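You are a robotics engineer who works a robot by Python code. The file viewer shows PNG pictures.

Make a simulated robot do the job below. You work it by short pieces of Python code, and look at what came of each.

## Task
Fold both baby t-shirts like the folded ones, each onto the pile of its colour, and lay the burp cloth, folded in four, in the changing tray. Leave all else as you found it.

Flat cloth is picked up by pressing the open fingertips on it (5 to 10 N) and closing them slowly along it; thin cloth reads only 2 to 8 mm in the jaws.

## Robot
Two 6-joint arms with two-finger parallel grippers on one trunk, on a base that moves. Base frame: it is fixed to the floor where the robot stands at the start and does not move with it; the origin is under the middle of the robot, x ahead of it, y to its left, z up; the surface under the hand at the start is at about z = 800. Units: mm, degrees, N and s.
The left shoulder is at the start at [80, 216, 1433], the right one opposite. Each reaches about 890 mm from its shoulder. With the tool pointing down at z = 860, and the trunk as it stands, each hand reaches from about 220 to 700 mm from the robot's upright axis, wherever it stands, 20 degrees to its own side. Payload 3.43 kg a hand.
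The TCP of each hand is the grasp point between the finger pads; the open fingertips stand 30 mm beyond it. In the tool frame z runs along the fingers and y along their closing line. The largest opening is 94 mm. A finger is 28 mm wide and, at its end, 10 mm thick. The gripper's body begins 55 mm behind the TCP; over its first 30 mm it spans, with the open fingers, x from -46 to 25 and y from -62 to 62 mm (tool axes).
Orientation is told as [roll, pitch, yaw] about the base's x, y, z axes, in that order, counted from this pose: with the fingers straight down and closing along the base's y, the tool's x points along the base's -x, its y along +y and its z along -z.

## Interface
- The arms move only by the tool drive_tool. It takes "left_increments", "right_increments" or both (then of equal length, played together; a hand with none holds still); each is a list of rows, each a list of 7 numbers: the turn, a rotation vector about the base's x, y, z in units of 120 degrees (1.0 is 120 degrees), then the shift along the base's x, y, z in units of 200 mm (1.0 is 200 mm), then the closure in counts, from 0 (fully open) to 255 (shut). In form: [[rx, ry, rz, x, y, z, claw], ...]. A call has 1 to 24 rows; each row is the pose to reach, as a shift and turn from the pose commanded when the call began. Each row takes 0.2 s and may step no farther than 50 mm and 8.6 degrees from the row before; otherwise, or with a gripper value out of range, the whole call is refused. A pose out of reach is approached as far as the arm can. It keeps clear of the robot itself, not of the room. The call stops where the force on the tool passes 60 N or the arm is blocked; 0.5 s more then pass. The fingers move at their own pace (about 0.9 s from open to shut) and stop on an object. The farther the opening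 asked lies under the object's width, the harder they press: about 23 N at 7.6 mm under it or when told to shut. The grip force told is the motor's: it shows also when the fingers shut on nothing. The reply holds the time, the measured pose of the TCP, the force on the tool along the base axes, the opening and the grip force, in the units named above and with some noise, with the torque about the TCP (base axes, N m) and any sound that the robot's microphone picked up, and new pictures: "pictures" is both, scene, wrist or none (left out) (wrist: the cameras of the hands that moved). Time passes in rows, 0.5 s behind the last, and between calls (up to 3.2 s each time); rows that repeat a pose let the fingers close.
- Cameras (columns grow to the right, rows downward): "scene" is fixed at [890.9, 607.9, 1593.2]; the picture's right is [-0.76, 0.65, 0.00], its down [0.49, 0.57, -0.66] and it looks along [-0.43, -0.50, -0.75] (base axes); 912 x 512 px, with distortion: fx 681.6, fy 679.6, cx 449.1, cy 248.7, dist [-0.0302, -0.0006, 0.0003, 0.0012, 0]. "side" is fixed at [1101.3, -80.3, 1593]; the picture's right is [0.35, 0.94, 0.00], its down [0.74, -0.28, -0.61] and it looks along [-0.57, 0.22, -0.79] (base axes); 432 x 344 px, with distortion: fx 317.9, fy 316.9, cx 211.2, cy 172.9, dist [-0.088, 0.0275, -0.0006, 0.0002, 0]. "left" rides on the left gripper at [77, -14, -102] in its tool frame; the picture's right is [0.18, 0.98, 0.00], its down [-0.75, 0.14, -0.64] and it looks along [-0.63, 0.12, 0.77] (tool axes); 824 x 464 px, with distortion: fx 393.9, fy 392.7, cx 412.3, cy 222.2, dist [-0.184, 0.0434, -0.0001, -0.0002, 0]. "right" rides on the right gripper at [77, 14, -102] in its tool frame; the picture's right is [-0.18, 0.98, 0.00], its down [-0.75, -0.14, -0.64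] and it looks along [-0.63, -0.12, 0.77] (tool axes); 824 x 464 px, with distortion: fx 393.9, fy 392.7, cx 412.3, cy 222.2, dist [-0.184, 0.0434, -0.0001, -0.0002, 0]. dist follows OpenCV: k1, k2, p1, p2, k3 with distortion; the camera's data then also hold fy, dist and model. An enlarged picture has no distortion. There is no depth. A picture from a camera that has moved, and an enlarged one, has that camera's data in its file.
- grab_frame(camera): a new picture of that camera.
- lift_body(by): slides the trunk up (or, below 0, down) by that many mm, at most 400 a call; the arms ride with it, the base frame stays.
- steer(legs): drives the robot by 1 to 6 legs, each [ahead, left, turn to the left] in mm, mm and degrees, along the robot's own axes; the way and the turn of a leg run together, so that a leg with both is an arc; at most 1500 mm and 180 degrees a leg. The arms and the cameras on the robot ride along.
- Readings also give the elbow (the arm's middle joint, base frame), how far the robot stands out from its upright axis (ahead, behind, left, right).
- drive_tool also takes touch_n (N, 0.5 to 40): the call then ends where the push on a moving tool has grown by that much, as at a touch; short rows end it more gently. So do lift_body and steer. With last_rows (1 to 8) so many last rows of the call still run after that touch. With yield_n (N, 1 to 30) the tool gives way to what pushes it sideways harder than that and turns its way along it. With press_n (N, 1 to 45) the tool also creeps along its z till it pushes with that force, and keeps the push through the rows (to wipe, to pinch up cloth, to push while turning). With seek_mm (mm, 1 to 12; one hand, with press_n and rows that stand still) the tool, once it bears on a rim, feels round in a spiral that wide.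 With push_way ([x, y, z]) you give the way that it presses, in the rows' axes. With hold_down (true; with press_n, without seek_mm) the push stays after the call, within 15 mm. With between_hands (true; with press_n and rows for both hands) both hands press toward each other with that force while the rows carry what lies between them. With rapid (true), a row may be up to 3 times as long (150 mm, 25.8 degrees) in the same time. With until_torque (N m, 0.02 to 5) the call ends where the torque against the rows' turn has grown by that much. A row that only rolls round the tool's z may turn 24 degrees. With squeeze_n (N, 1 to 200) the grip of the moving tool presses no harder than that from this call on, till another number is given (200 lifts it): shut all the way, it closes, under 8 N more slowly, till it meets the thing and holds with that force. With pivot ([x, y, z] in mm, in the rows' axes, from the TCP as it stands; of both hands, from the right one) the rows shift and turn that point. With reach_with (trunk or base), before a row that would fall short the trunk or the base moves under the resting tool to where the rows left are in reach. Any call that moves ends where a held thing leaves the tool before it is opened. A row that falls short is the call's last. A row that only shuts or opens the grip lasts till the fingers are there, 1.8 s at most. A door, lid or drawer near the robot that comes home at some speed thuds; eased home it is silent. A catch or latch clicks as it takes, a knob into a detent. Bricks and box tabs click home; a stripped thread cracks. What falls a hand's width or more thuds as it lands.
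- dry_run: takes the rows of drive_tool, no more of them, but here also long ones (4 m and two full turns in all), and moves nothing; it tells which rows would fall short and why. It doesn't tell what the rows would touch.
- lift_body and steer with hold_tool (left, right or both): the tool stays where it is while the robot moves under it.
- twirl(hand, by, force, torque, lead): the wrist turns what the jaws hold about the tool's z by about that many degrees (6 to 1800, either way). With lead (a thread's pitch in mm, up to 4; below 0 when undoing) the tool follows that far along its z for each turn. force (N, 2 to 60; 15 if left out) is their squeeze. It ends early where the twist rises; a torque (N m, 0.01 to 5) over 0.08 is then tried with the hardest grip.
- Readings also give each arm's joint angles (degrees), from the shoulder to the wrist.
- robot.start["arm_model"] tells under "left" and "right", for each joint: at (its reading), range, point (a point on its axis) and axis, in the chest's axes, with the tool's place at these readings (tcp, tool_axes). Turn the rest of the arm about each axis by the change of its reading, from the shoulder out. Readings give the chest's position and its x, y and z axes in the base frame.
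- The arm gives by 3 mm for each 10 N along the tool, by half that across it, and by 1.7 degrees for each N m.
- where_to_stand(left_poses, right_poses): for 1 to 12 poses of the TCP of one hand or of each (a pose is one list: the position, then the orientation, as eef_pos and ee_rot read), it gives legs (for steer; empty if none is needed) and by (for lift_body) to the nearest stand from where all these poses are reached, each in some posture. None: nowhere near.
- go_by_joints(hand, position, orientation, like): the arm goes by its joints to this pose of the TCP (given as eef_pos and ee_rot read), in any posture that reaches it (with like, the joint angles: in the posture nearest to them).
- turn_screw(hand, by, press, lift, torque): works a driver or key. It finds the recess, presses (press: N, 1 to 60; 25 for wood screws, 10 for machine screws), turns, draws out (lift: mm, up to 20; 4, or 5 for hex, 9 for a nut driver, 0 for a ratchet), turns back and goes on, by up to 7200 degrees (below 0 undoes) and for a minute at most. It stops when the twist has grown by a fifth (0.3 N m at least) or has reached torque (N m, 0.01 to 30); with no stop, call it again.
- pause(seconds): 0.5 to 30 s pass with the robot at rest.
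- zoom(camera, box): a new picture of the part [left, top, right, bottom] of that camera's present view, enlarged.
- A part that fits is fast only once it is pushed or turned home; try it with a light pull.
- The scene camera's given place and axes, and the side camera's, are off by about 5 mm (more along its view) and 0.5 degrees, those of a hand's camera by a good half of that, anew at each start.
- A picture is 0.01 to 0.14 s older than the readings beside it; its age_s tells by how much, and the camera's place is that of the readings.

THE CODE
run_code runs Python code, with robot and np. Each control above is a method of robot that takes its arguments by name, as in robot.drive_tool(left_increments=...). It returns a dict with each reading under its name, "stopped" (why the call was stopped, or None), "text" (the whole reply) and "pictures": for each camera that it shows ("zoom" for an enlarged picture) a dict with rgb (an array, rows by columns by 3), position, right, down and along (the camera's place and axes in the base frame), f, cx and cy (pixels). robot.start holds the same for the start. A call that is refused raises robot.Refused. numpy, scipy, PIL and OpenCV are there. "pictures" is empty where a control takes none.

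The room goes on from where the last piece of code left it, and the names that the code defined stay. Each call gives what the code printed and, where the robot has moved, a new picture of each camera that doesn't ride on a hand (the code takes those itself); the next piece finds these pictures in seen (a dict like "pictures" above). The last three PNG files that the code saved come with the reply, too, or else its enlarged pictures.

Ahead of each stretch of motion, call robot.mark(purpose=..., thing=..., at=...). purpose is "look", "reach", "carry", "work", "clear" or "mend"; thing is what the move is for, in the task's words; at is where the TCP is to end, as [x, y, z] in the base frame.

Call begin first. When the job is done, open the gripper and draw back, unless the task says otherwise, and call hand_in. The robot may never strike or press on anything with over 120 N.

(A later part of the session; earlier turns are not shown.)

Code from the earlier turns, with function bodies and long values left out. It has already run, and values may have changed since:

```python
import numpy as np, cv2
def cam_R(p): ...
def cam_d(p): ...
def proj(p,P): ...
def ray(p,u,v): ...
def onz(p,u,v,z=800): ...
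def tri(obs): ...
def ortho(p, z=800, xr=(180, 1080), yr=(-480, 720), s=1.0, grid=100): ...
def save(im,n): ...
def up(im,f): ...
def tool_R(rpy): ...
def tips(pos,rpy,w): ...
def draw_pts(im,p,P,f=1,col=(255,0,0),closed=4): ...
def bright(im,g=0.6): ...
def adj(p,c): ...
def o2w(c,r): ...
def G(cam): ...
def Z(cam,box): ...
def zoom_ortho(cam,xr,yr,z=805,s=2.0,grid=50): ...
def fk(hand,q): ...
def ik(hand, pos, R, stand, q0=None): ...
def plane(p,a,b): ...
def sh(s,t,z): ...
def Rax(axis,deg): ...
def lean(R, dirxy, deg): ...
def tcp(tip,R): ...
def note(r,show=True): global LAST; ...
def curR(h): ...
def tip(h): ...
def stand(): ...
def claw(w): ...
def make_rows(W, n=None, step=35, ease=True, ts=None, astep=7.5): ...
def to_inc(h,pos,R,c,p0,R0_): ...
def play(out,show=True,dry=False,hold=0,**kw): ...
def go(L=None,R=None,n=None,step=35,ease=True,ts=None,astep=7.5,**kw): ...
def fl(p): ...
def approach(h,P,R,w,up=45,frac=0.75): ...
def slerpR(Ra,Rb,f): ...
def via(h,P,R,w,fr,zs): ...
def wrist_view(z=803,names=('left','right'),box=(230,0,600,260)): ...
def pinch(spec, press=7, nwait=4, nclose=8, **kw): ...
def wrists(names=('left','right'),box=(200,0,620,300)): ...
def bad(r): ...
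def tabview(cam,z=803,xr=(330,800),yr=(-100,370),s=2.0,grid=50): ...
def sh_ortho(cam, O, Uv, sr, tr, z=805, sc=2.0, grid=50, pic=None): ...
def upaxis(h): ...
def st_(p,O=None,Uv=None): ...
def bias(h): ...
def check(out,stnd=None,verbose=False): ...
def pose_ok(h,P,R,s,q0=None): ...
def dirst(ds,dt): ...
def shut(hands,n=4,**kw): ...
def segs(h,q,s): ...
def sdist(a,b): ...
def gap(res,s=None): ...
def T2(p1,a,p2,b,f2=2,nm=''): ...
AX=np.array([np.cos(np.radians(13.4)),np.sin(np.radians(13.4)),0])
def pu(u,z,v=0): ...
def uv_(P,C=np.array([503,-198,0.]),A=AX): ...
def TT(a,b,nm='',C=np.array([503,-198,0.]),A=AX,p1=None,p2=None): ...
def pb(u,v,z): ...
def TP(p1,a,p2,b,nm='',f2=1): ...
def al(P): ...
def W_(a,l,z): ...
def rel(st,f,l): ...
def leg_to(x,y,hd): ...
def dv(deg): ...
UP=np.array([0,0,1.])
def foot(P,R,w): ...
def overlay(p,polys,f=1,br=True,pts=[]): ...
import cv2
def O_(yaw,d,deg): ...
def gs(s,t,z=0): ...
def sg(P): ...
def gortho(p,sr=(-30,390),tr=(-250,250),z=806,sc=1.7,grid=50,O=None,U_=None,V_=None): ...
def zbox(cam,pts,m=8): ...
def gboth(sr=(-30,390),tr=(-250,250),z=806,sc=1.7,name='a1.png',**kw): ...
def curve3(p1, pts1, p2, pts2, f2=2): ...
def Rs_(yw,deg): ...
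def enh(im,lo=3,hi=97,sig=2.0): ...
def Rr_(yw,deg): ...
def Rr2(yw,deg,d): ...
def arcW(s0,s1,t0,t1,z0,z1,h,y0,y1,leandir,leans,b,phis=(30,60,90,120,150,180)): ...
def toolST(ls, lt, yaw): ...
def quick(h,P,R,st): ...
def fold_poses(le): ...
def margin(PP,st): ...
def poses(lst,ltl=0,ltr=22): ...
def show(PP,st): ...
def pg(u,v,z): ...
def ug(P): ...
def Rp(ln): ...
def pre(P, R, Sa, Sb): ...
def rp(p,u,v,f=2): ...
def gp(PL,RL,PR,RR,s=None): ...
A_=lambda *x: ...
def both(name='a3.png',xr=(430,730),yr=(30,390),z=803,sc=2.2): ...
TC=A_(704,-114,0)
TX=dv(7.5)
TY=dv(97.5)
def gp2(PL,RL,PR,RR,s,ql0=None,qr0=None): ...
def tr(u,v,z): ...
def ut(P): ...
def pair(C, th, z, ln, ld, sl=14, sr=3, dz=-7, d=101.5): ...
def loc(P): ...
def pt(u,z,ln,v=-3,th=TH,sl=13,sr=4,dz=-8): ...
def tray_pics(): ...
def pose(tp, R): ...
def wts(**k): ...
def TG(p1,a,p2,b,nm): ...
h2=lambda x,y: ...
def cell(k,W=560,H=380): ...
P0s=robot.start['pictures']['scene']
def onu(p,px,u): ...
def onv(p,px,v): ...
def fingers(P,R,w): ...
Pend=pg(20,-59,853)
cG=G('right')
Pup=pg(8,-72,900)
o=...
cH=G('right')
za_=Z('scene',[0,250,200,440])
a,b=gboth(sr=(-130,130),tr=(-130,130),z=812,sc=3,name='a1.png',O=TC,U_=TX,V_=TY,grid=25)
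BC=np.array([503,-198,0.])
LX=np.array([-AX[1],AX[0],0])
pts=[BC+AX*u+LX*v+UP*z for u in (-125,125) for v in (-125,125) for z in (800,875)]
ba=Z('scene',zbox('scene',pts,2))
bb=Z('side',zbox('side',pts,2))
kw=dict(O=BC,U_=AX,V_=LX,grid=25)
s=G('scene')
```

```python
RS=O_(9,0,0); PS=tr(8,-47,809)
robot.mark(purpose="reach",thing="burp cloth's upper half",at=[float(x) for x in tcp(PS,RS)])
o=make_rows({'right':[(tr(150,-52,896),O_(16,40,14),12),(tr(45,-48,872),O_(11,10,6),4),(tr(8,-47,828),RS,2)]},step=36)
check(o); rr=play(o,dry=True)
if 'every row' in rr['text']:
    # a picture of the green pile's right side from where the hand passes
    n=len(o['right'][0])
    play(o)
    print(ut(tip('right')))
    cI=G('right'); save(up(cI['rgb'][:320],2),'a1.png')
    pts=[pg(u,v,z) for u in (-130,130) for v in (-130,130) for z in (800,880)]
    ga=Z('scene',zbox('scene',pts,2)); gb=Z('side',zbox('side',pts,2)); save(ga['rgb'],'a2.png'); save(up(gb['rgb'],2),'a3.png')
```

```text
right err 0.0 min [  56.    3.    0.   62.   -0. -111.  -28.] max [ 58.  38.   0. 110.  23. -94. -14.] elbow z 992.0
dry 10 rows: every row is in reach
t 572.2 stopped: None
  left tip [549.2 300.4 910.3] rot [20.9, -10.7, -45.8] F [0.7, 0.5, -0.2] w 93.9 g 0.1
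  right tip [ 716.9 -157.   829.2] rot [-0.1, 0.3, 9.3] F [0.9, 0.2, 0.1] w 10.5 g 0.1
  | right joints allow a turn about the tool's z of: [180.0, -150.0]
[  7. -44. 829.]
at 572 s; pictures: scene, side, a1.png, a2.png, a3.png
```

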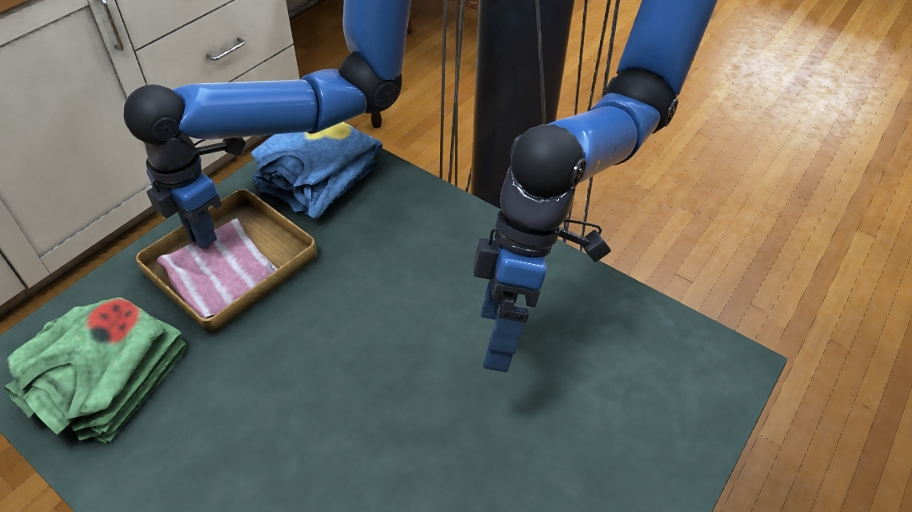

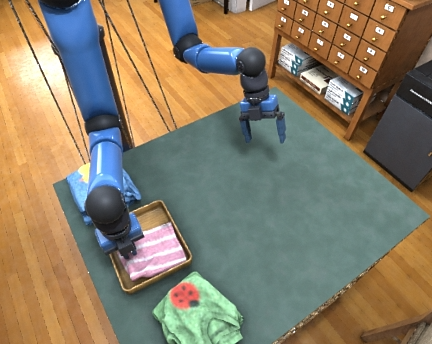

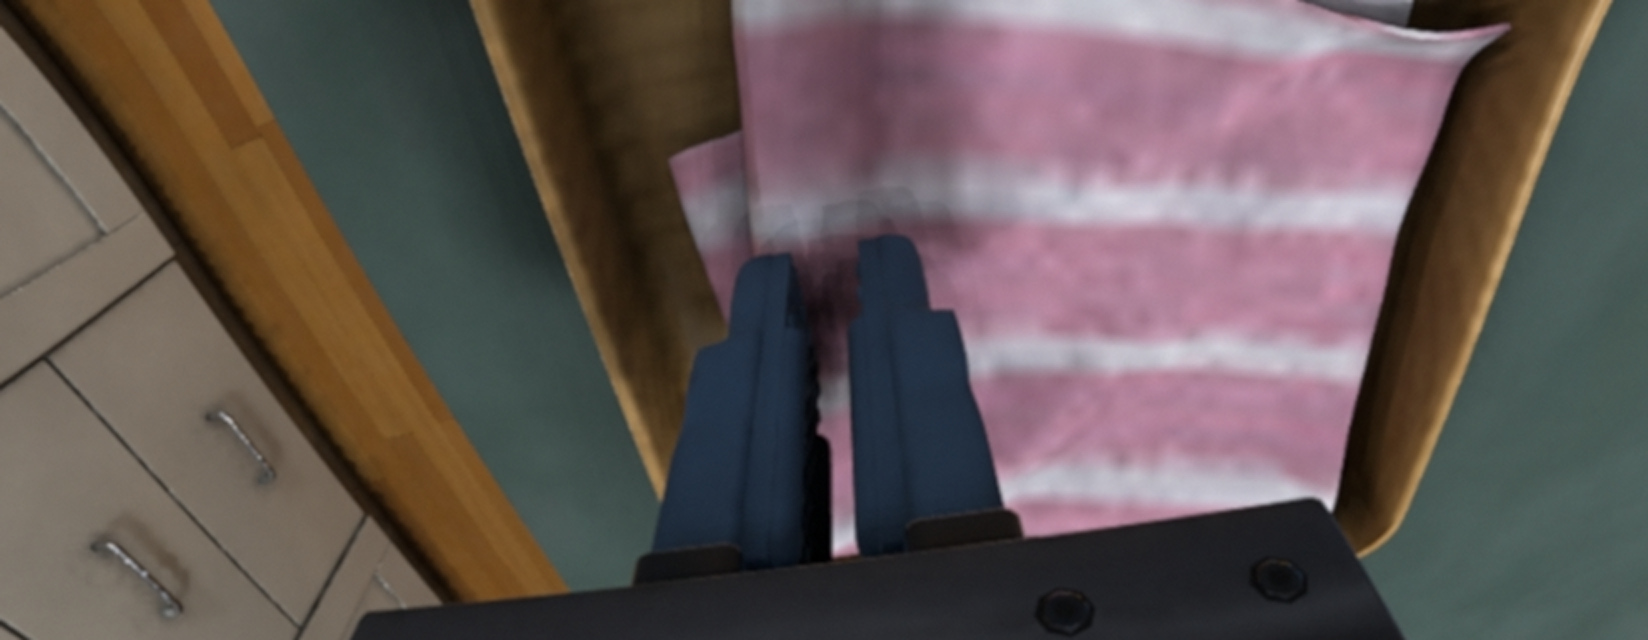

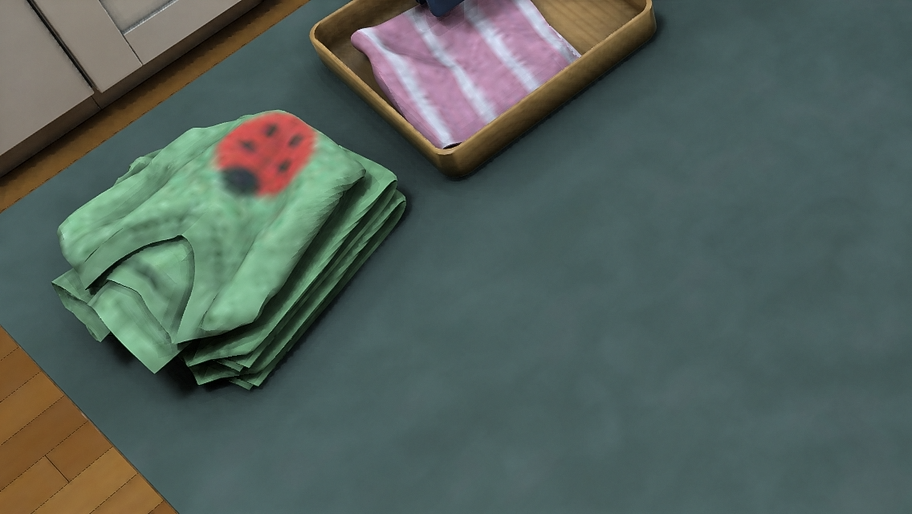

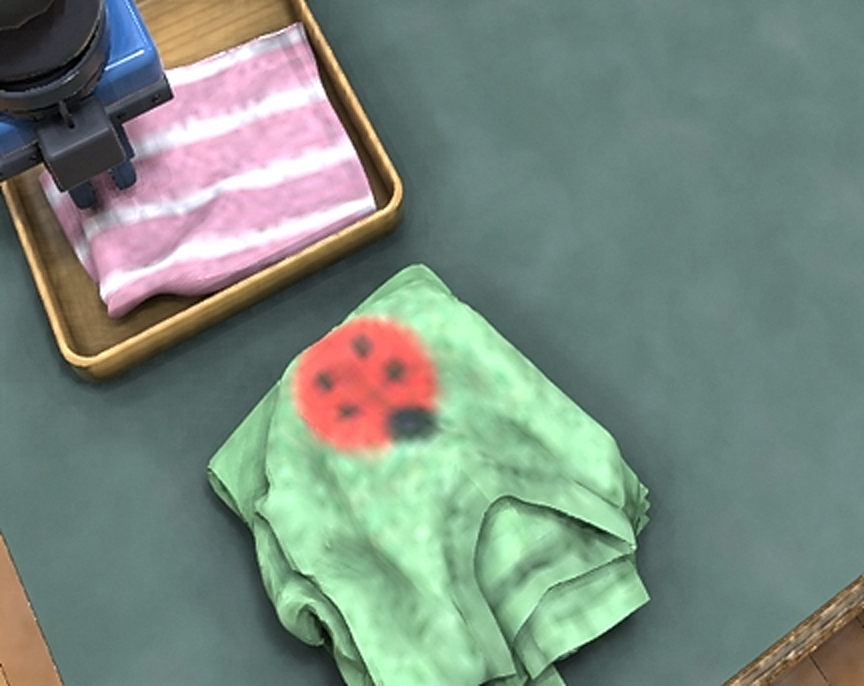

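```python
PEND=tr(38,-60,809)
robot.mark(purpose="work",thing="burp cloth's upper half, slid into line with the lower",at=[float(x) for x in tcp(PEND,RS)])
o=make_rows({'right':[(tr(7,-47,803),RS,None)]},n=6,ease=False)
r=play(o,touch_n=2.5)
print(ut(tip('right')))
cJ=G('right'); save(up(cJ['rgb'][:320],2),'a1.png')
```

```text
t 574.3 stopped: stopped in row 6 (right hand): the force on the tool changed by as much as was asked; the commanded pose now lies on the row's line, as far along as the tool got
  left tip [549.2 300.3 910.3] rot [20.9, -10.7, -45.8] F [0.2, 0.1, -0.2] w 93.9 g 0.1
  right tip [ 718.2 -158.8  807.5] rot [-0.1, 0.3, 8.8] F [-0.1, 0.8, 2.3] w 1.7 g 0.2
  | right joints allow a turn about the tool's z of: [180.0, -150.0] | stopped in row 6 (right hand): the force on the tool changed by as much as was asked; the commanded pose now lies on the row's line, as far along as the tool got
[  8. -46. 808.]
at 574 s; pictures: scene, side, a1.png
```

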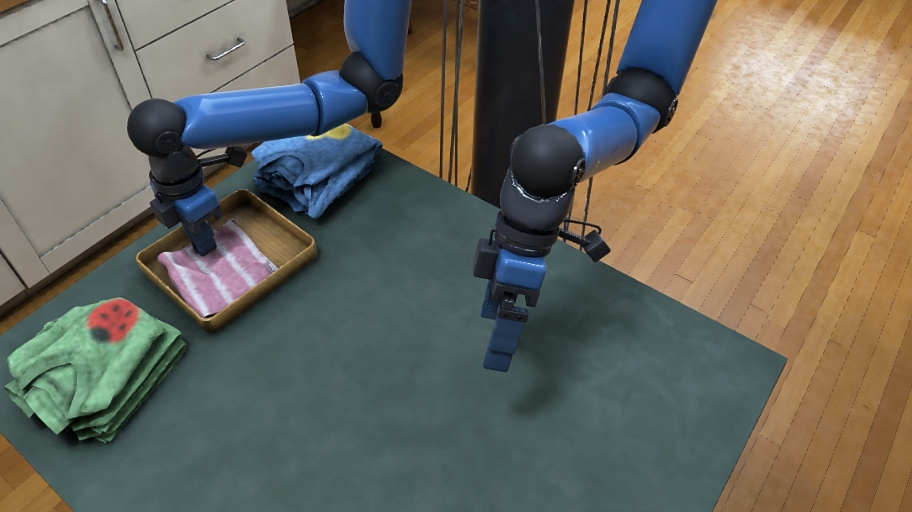

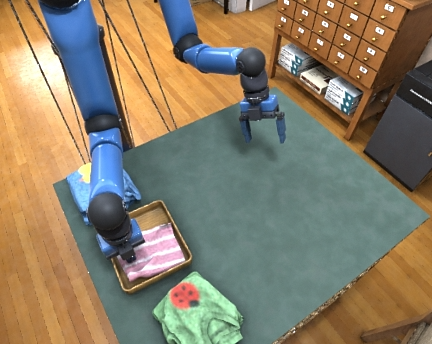

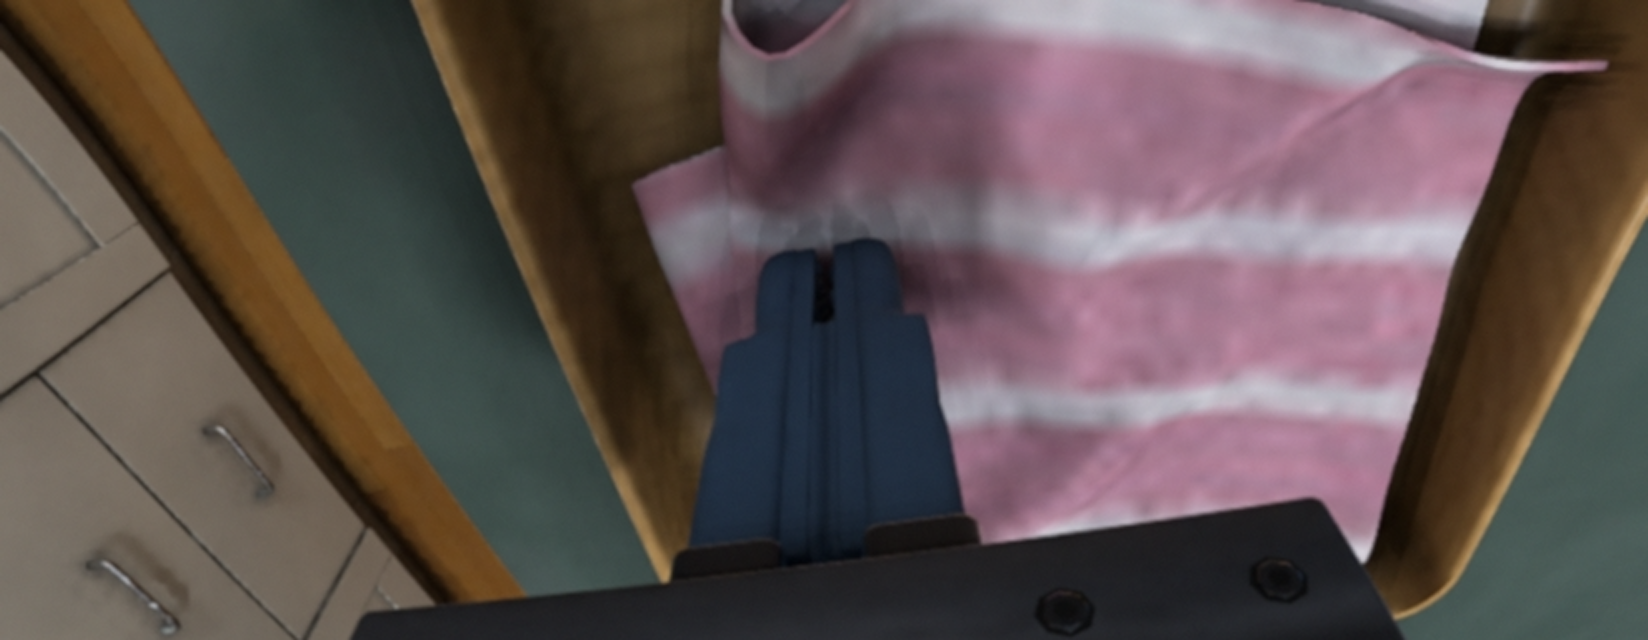

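```python
z_=tip('right')[2]
o=make_rows({'right':[(tr(25,-53,z_),O_(14,0,0),None)]},n=5,ease=False)
r=play(o,press_n=2)
print(ut(tip('right')))
cK=G('right'); save(up(cK['rgb'][:320],2),'a2.png')
a,b=gboth(sr=(-130,130),tr=(-130,130),z=812,sc=3,name='a1.png',O=TC,U_=TX,V_=TY,grid=25)
```

```text
t 575.7 stopped: None
  left tip [549.1 300.5 910.4] rot [20.9, -10.7, -45.8] F [0.9, -0.5, -0.2] w 93.9 g 0.0
  right tip [ 735.  -164.4  807.9] rot [0.0, 0.0, 14.0] F [-0.3, 0.1, 1.3] w 1.7 g 0.1
  | right joints allow a turn about the tool's z of: [190.0, -150.0]
[ 24. -54. 808.]
at 576 s; pictures: scene, side, a2.png, a1.png
```

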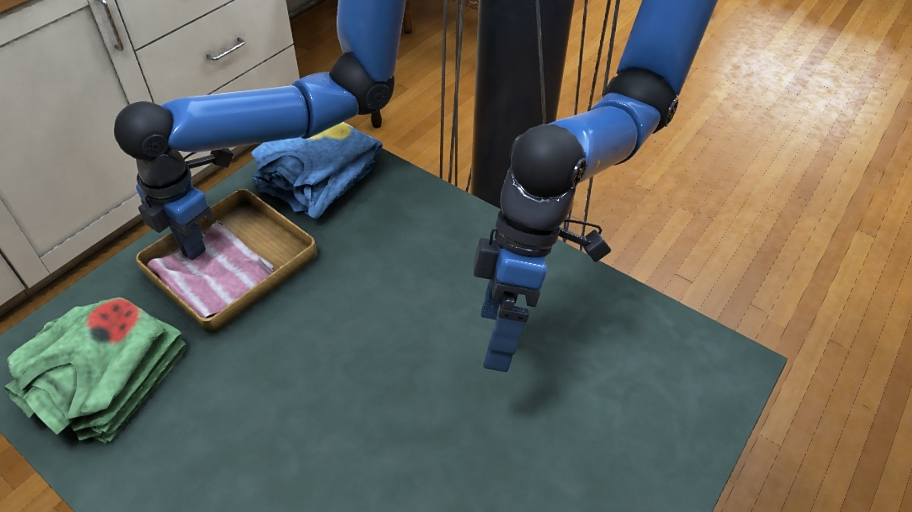

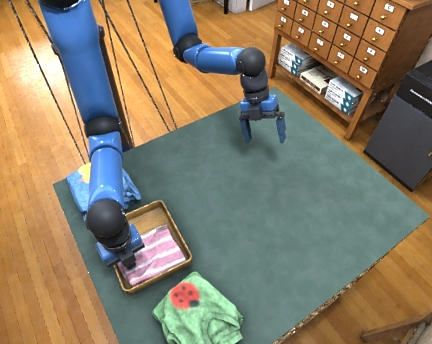

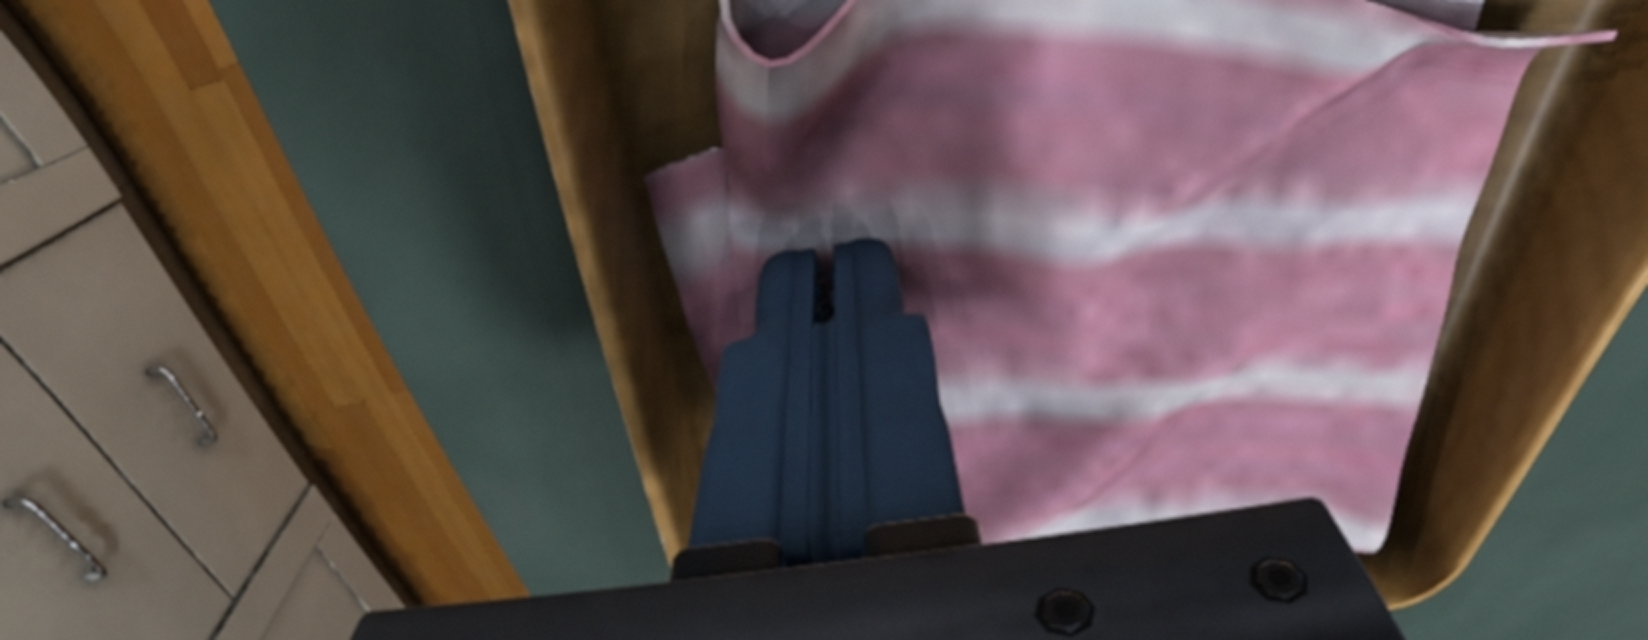

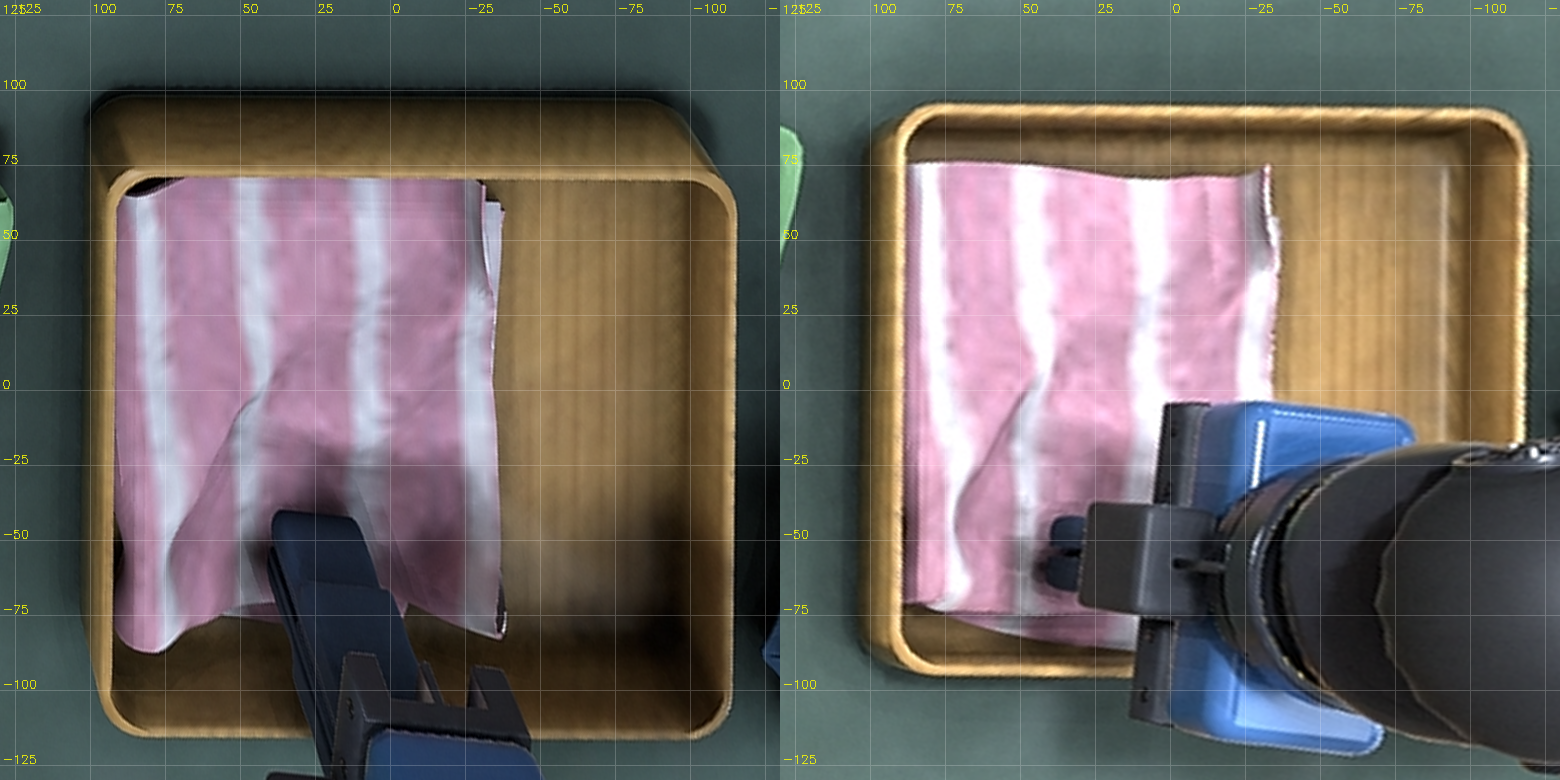

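```python
z_=tip('right')[2]
robot.mark(purpose="mend",thing="burp cloth, drawn back from the tray's wall",at=[float(x) for x in tcp(tr(-6,-46,z_),RS)])
o=make_rows({'right':[(tr(-6,-46,z_),O_(12,0,0),None)]},n=6,ease=False)
r=play(o,press_n=2)
print(ut(tip('right')))
cK=G('right'); save(up(cK['rgb'][:320],2),'a2.png')
a,b=gboth(sr=(-130,130),tr=(-130,130),z=812,sc=3,name='a1.png',O=TC,U_=TX,V_=TY,grid=25)
```

```text
t 577.3 stopped: None
  left tip [549.1 300.4 910.4] rot [20.9, -10.7, -45.8] F [-1.0, 0.0, 0.5] w 93.9 g 0.0
  right tip [ 704.1 -161.3  808.6] rot [-0.3, -0.2, 12.2] F [1.2, -0.3, 1.5] w 1.7 g 0.0
  | right joints allow a turn about the tool's z of: [190.0, -150.0]
[ -6. -47. 809.]
at 577 s; pictures: scene, side, a2.png, a1.png
```

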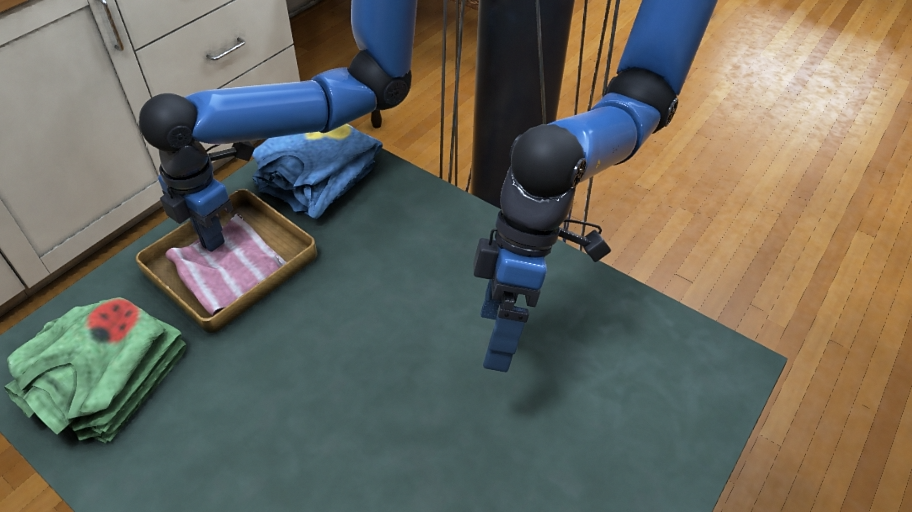

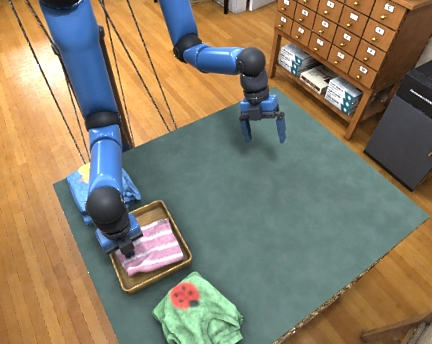

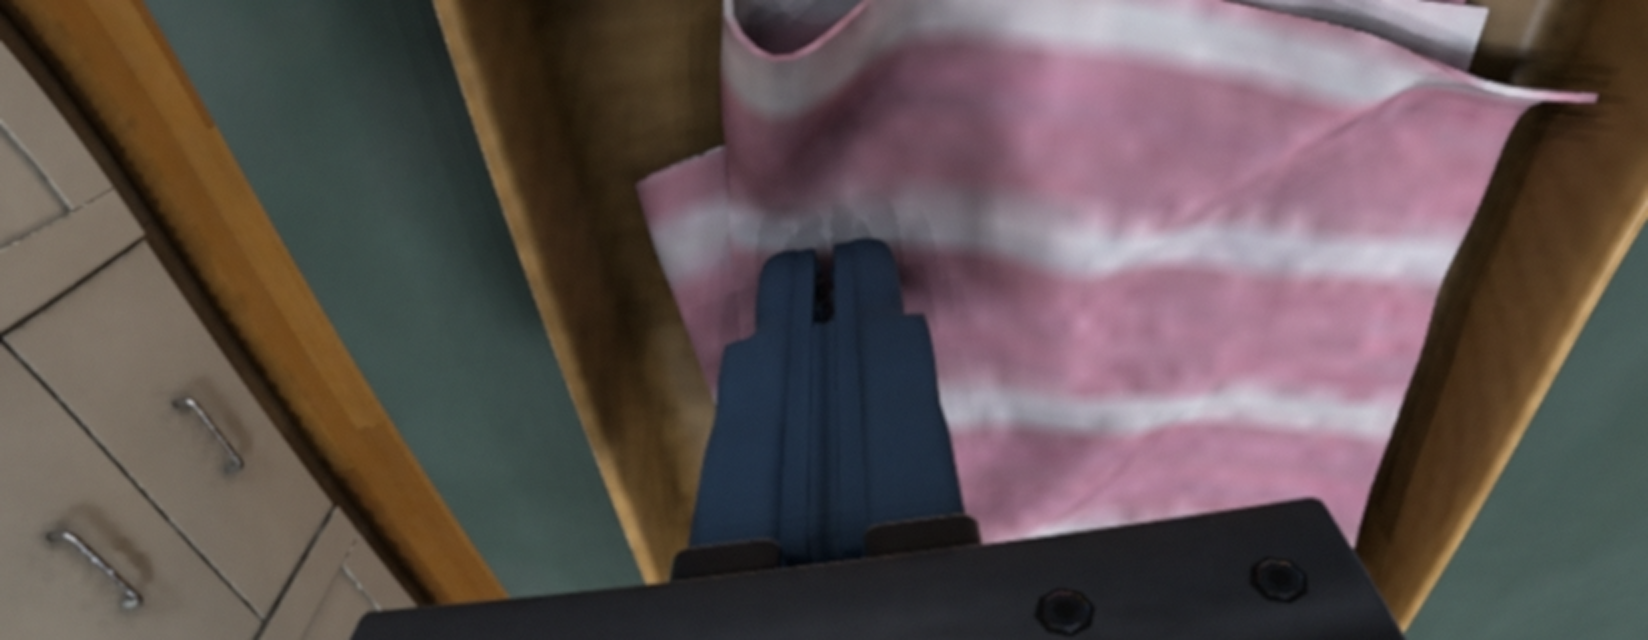

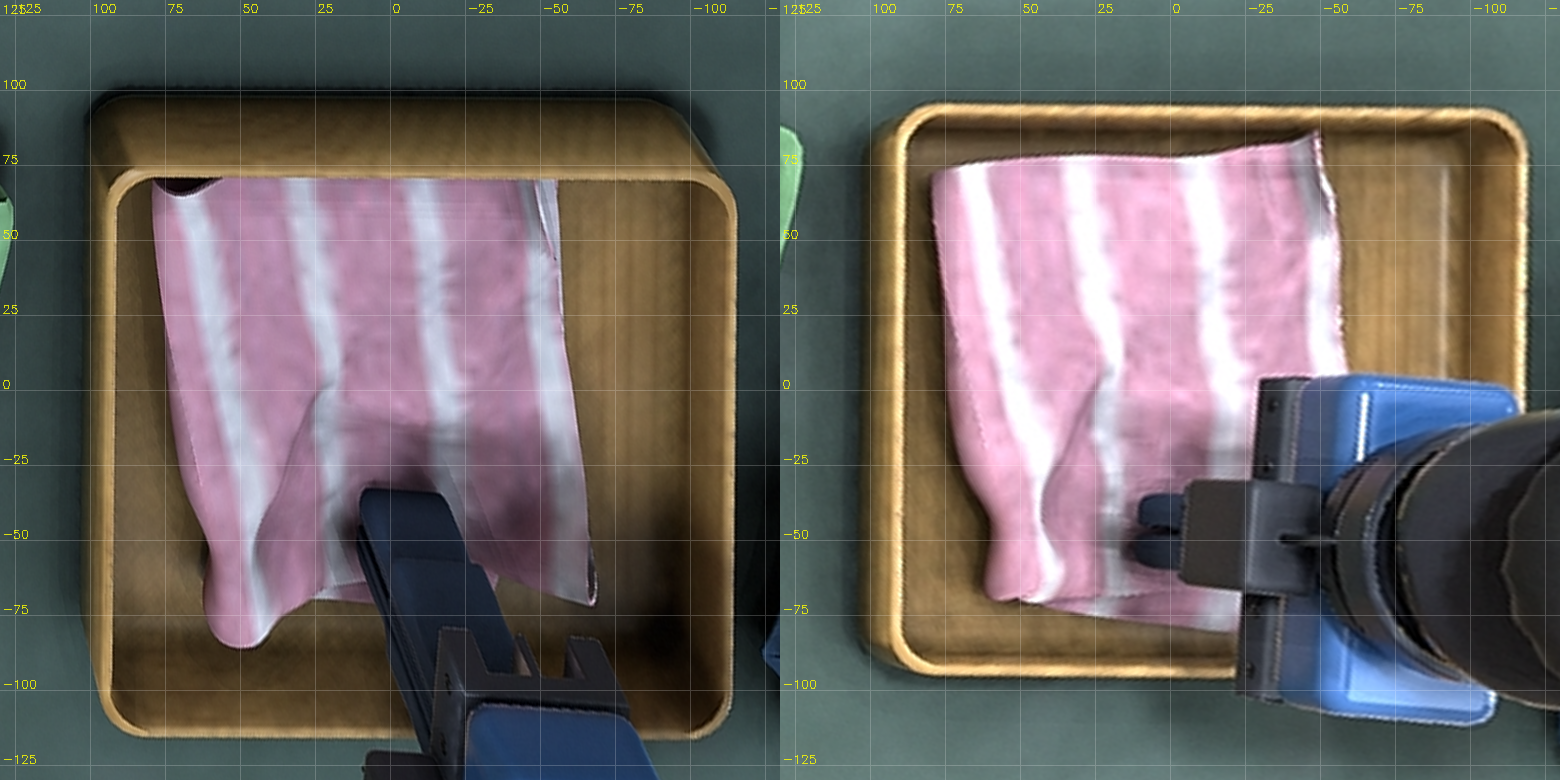

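```python
RP=O_(5,0,0); PP_=tr(-57,-49,806)
robot.mark(purpose="reach",thing="burp cloth's upper closed corner",at=[float(x) for x in tcp(PP_,RP)])
o=make_rows({'right':[(tr(-8,-47,826),None,None),(tr(-32,-48,836),O_(8,0,0),18),(tr(-57,-49,832),RP,28)]},ts=[2,2,2.5])
check(o); rr=play(o,dry=True)
if 'every row' in rr['text']:
    play(o); print(ut(tip('right')))
    cK=G('right'); 
    im=up(cK['rgb'][:320],2).copy()
    for u in (-75,-50,-25,0):
        for v in (-75,-50,-25,50,75):
            x,y=proj(cK,np.array([tr(u,v,808)]))[0]*2
            if 0<x<1648 and 0<y<640: cv2.circle(im,(int(x),int(y)),3,(255,255,0),-1); cv2.putText(im,f'{u},{v}',(int(x)+4,int(y)),0,0.45,(255,255,0),1)
    save(im,'a2.png')
    a,b=gboth(sr=(-130,130),tr=(-130,130),z=812,sc=3,name='a1.png',O=TC,U_=TX,V_=TY,grid=25)
```

```text
right err 0.0 min [  56.   -7.    0.  107.   -0. -112.  -18.] max [  59.   -0.    0.  118.   -0. -107.  -13.] elbow z 988.0
dry 8 rows: every row is in reach
t 579.9 stopped: None
  left tip [549.2 300.4 910.4] rot [20.9, -10.7, -45.8] F [0.9, -0.1, 0.3] w 93.9 g 0.2
  right tip [ 653.8 -170.   831.7] rot [0.2, -0.2, 5.1] F [0.1, 0.2, -0.1] w 30.8 g 0.0
  | right joints allow a turn about the tool's z of: [180.0, -160.0]
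[-57. -49. 832.]
at 580 s; pictures: scene, side, a2.png, a1.png
```

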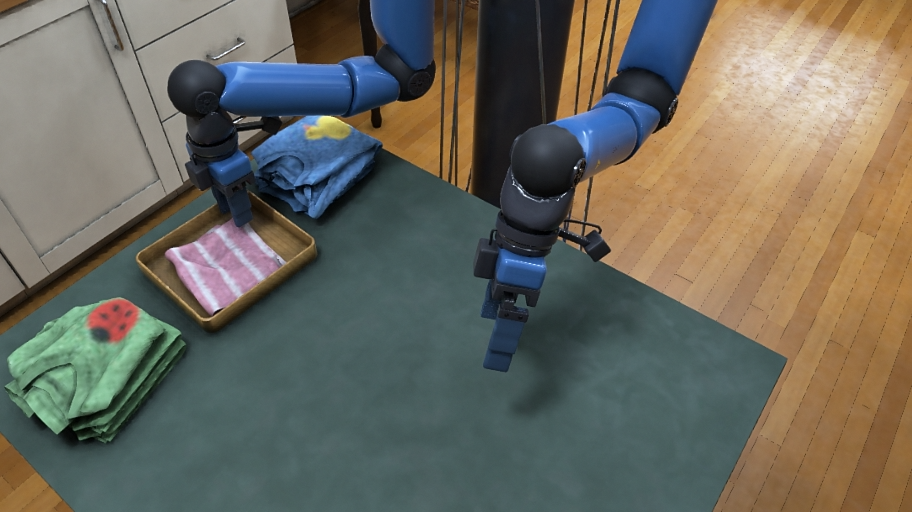

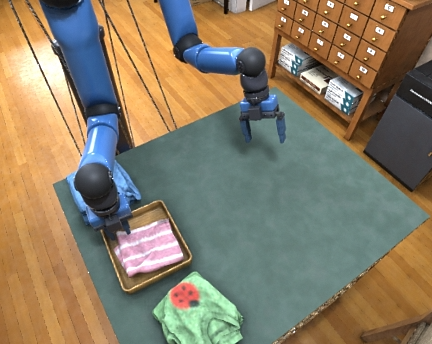

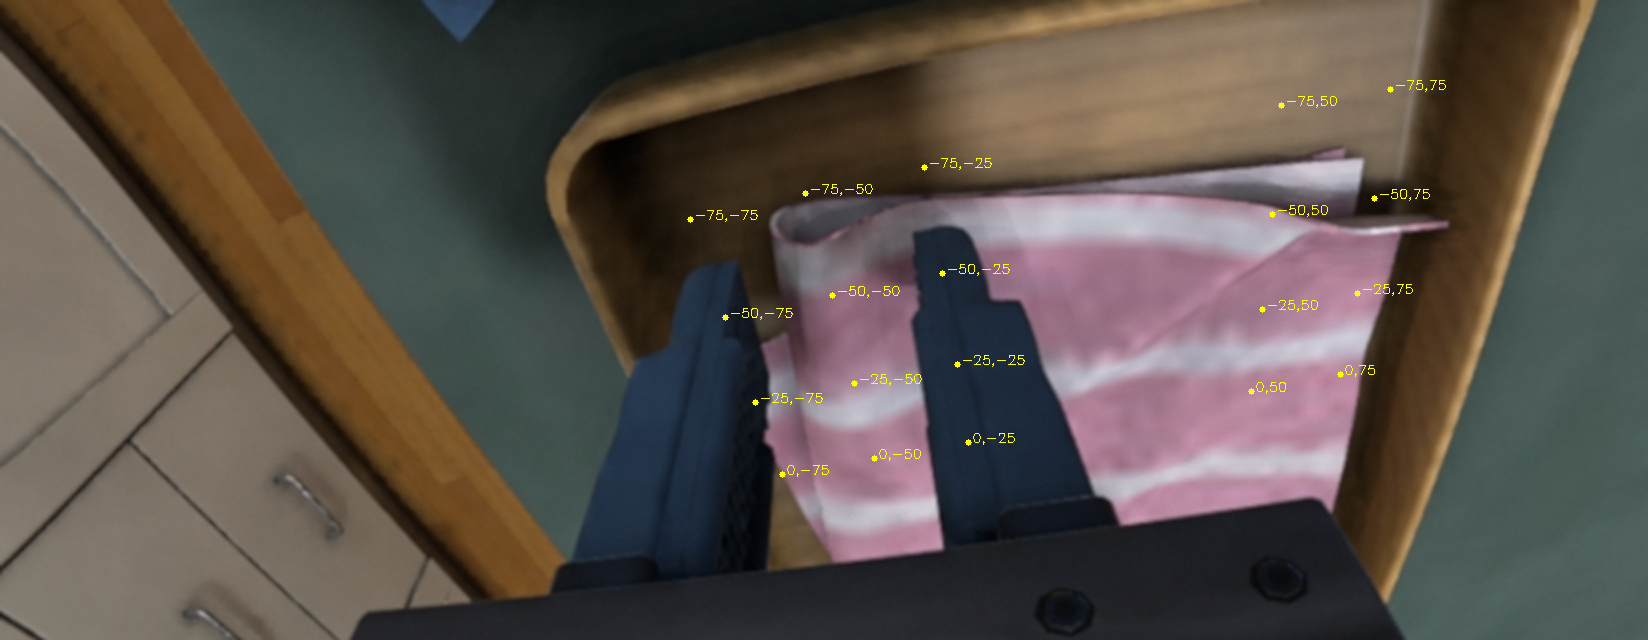

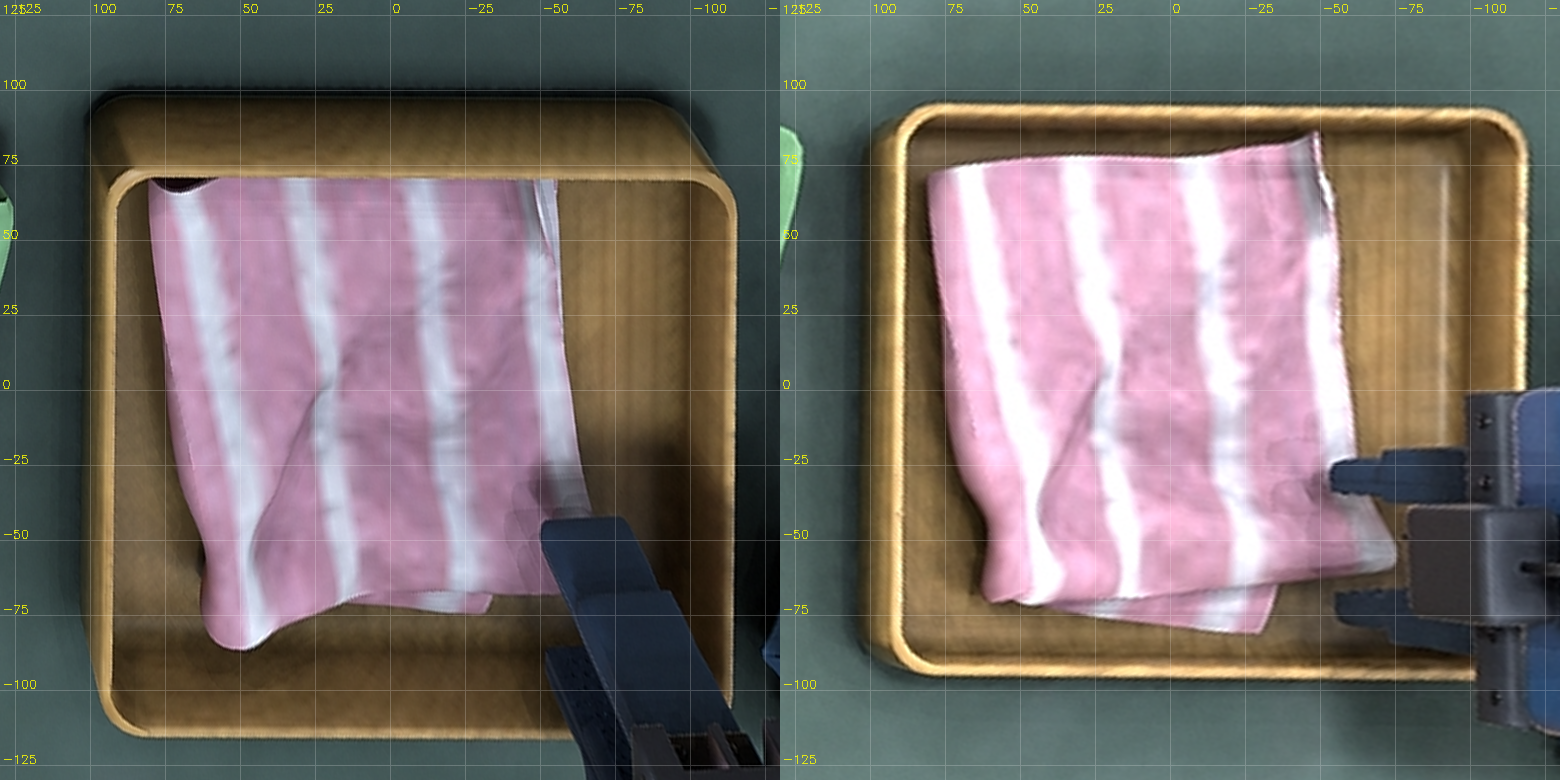

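```python
o=make_rows({'right':[(tr(-56,-51.5,822),None,23),(tr(-56,-51.5,803),None,23)]},n=6,ease=False)
r=play(o,touch_n=3)
print(ut(tip('right')))
P_=tip('right')
o=make_rows({'right':[(P_+TY*1.5,None,0)]},n=5,ease=False)
r=play(o,hold=2)
print(ut(tip('right')))
cK=G('right'); save(up(cK['rgb'][:320],2),'a2.png')
a,b=gboth(sr=(-130,130),tr=(-130,130),z=812,sc=3,name='a1.png',O=TC,U_=TX,V_=TY,grid=25)
```

```text
t 582.0 stopped: stopped in row 6 (right hand): the force on the tool changed by as much as was asked; the commanded pose now lies on the row's line, as far along as the tool got
  left tip [549.  300.4 910.3] rot [20.9, -10.7, -45.8] F [-0.8, -0.3, -0.1] w 93.9 g 0.0
  right tip [ 656.3 -171.8  807. ] rot [0.3, -0.2, 5.1] F [-0.3, 0.9, 2.2] w 22.8 g 0.1
  | right joints allow a turn about the tool's z of: [180.0, -150.0] | stopped in row 6 (right hand): the force on the tool changed by as much as was asked; the commanded pose now lies on the row's line, as far along as the tool got
[-55. -51. 807.]
t 589.0 stopped: None
  left tip [548.7 300.5 910.6] rot [20.9, -10.7, -45.8] F [0.1, 0.4, 0.7] w 93.9 g 0.2
  right tip [ 655.8 -169.7  807.6] rot [0.5, 0.0, 4.9] F [0.2, 0.3, 7.4] w 7.4 g 10.8
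  | right joints allow a turn about the tool's z of: [180.0, -160.0]
[-55. -49. 808.]
at 589 s; pictures: scene, side, a2.png, a1.png
```

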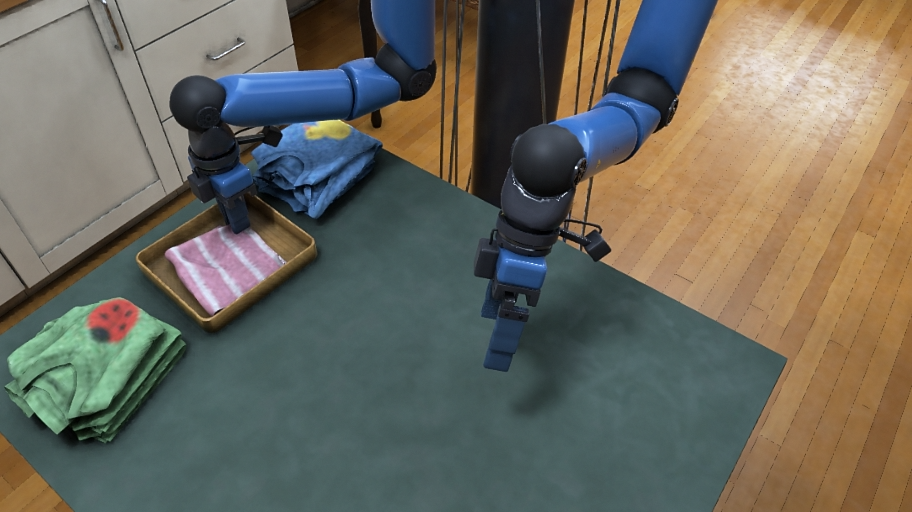

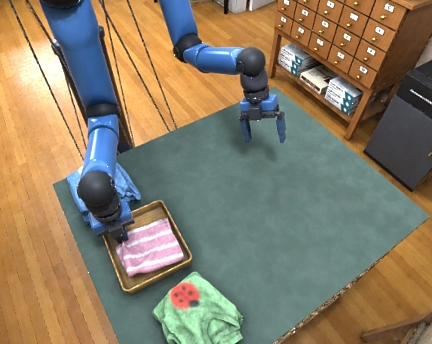

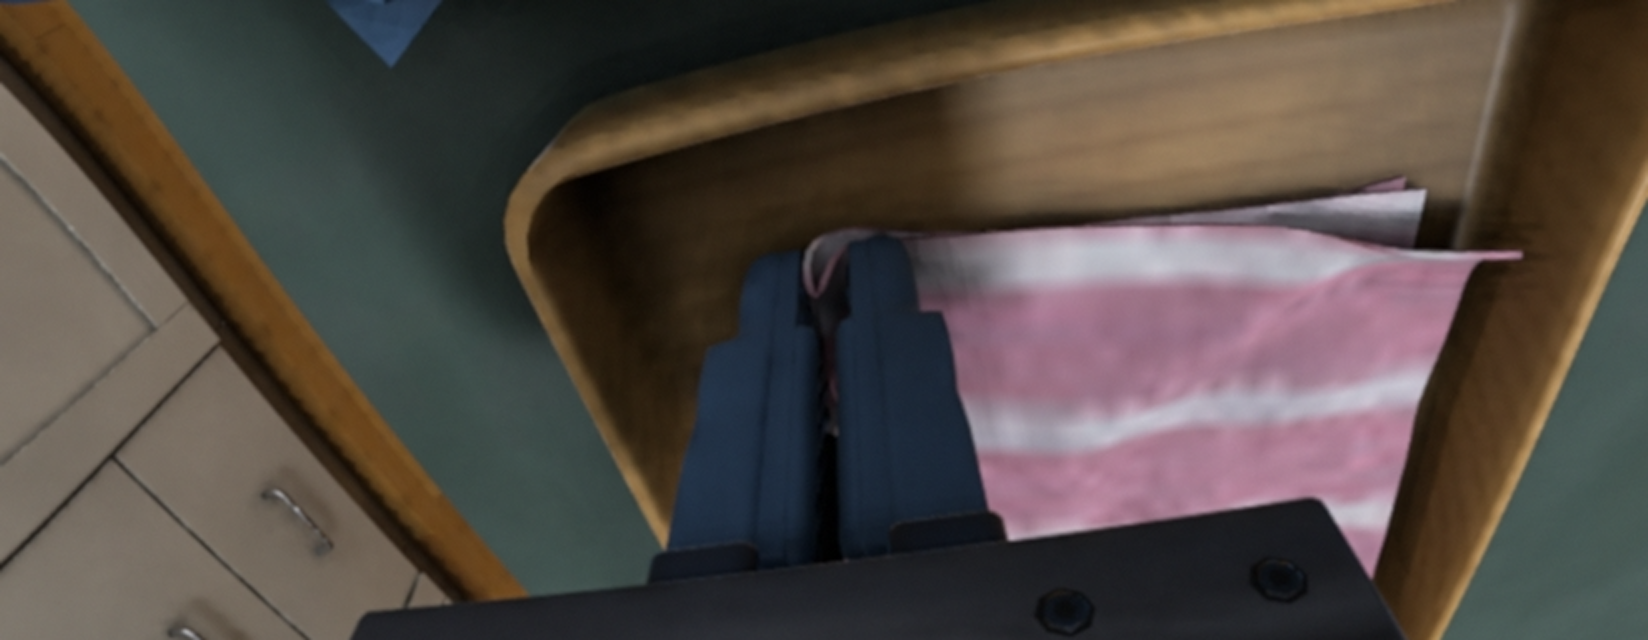

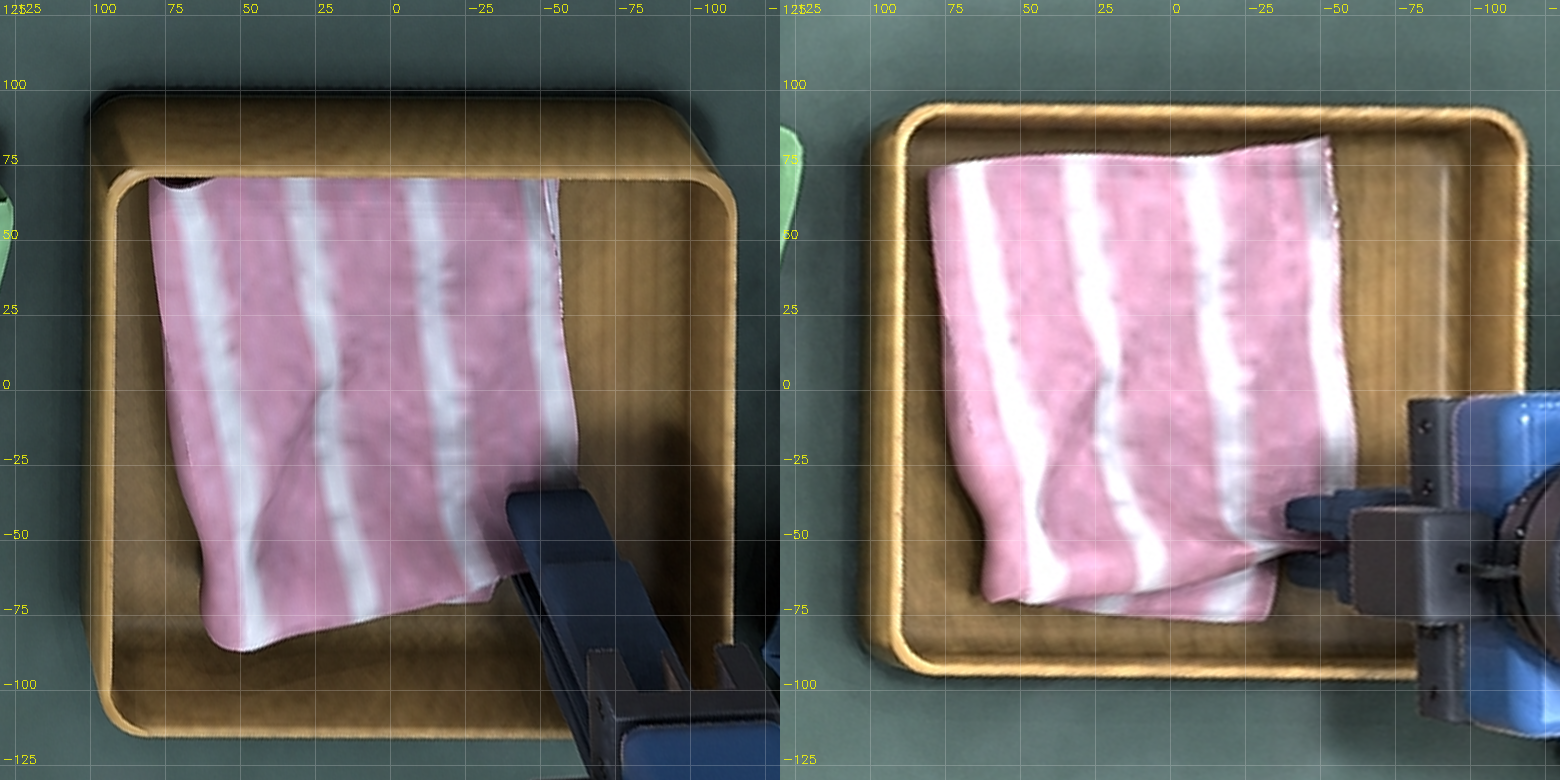

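```python
print(ut(tip('right')))
robot.mark(purpose="work",thing="burp cloth's upper half, laid in line with the lower",at=[float(x) for x in tcp(tr(-22,-64,814),O_(14,0,0))])
o=make_rows({'right':[(tr(-54,-50,819),None,0),(tr(-40,-57,825),O_(10,0,0),0)]},n=6,ease=False)
r=play(o)
print(ut(tip('right')))
cK=G('right'); save(up(cK['rgb'][:320],2),'a2.png')
a,b=gboth(sr=(-130,130),tr=(-130,130),z=812,sc=3,name='a1.png',O=TC,U_=TX,V_=TY,grid=25)
```

```text
[-55. -49. 808.]
t 590.7 stopped: None
  left tip [549.3 300.3 910.5] rot [20.9, -10.7, -45.8] F [-0.2, -1.0, -0.3] w 93.9 g 0.0
  right tip [ 671.2 -175.8  824.1] rot [0.0, 0.0, 9.7] F [-0.3, 0.3, 0.4] w 2.5 g 22.8
  | right joints allow a turn about the tool's z of: [190.0, -150.0]
[-41. -57. 824.]
at 591 s; pictures: scene, side, a2.png, a1.png
```

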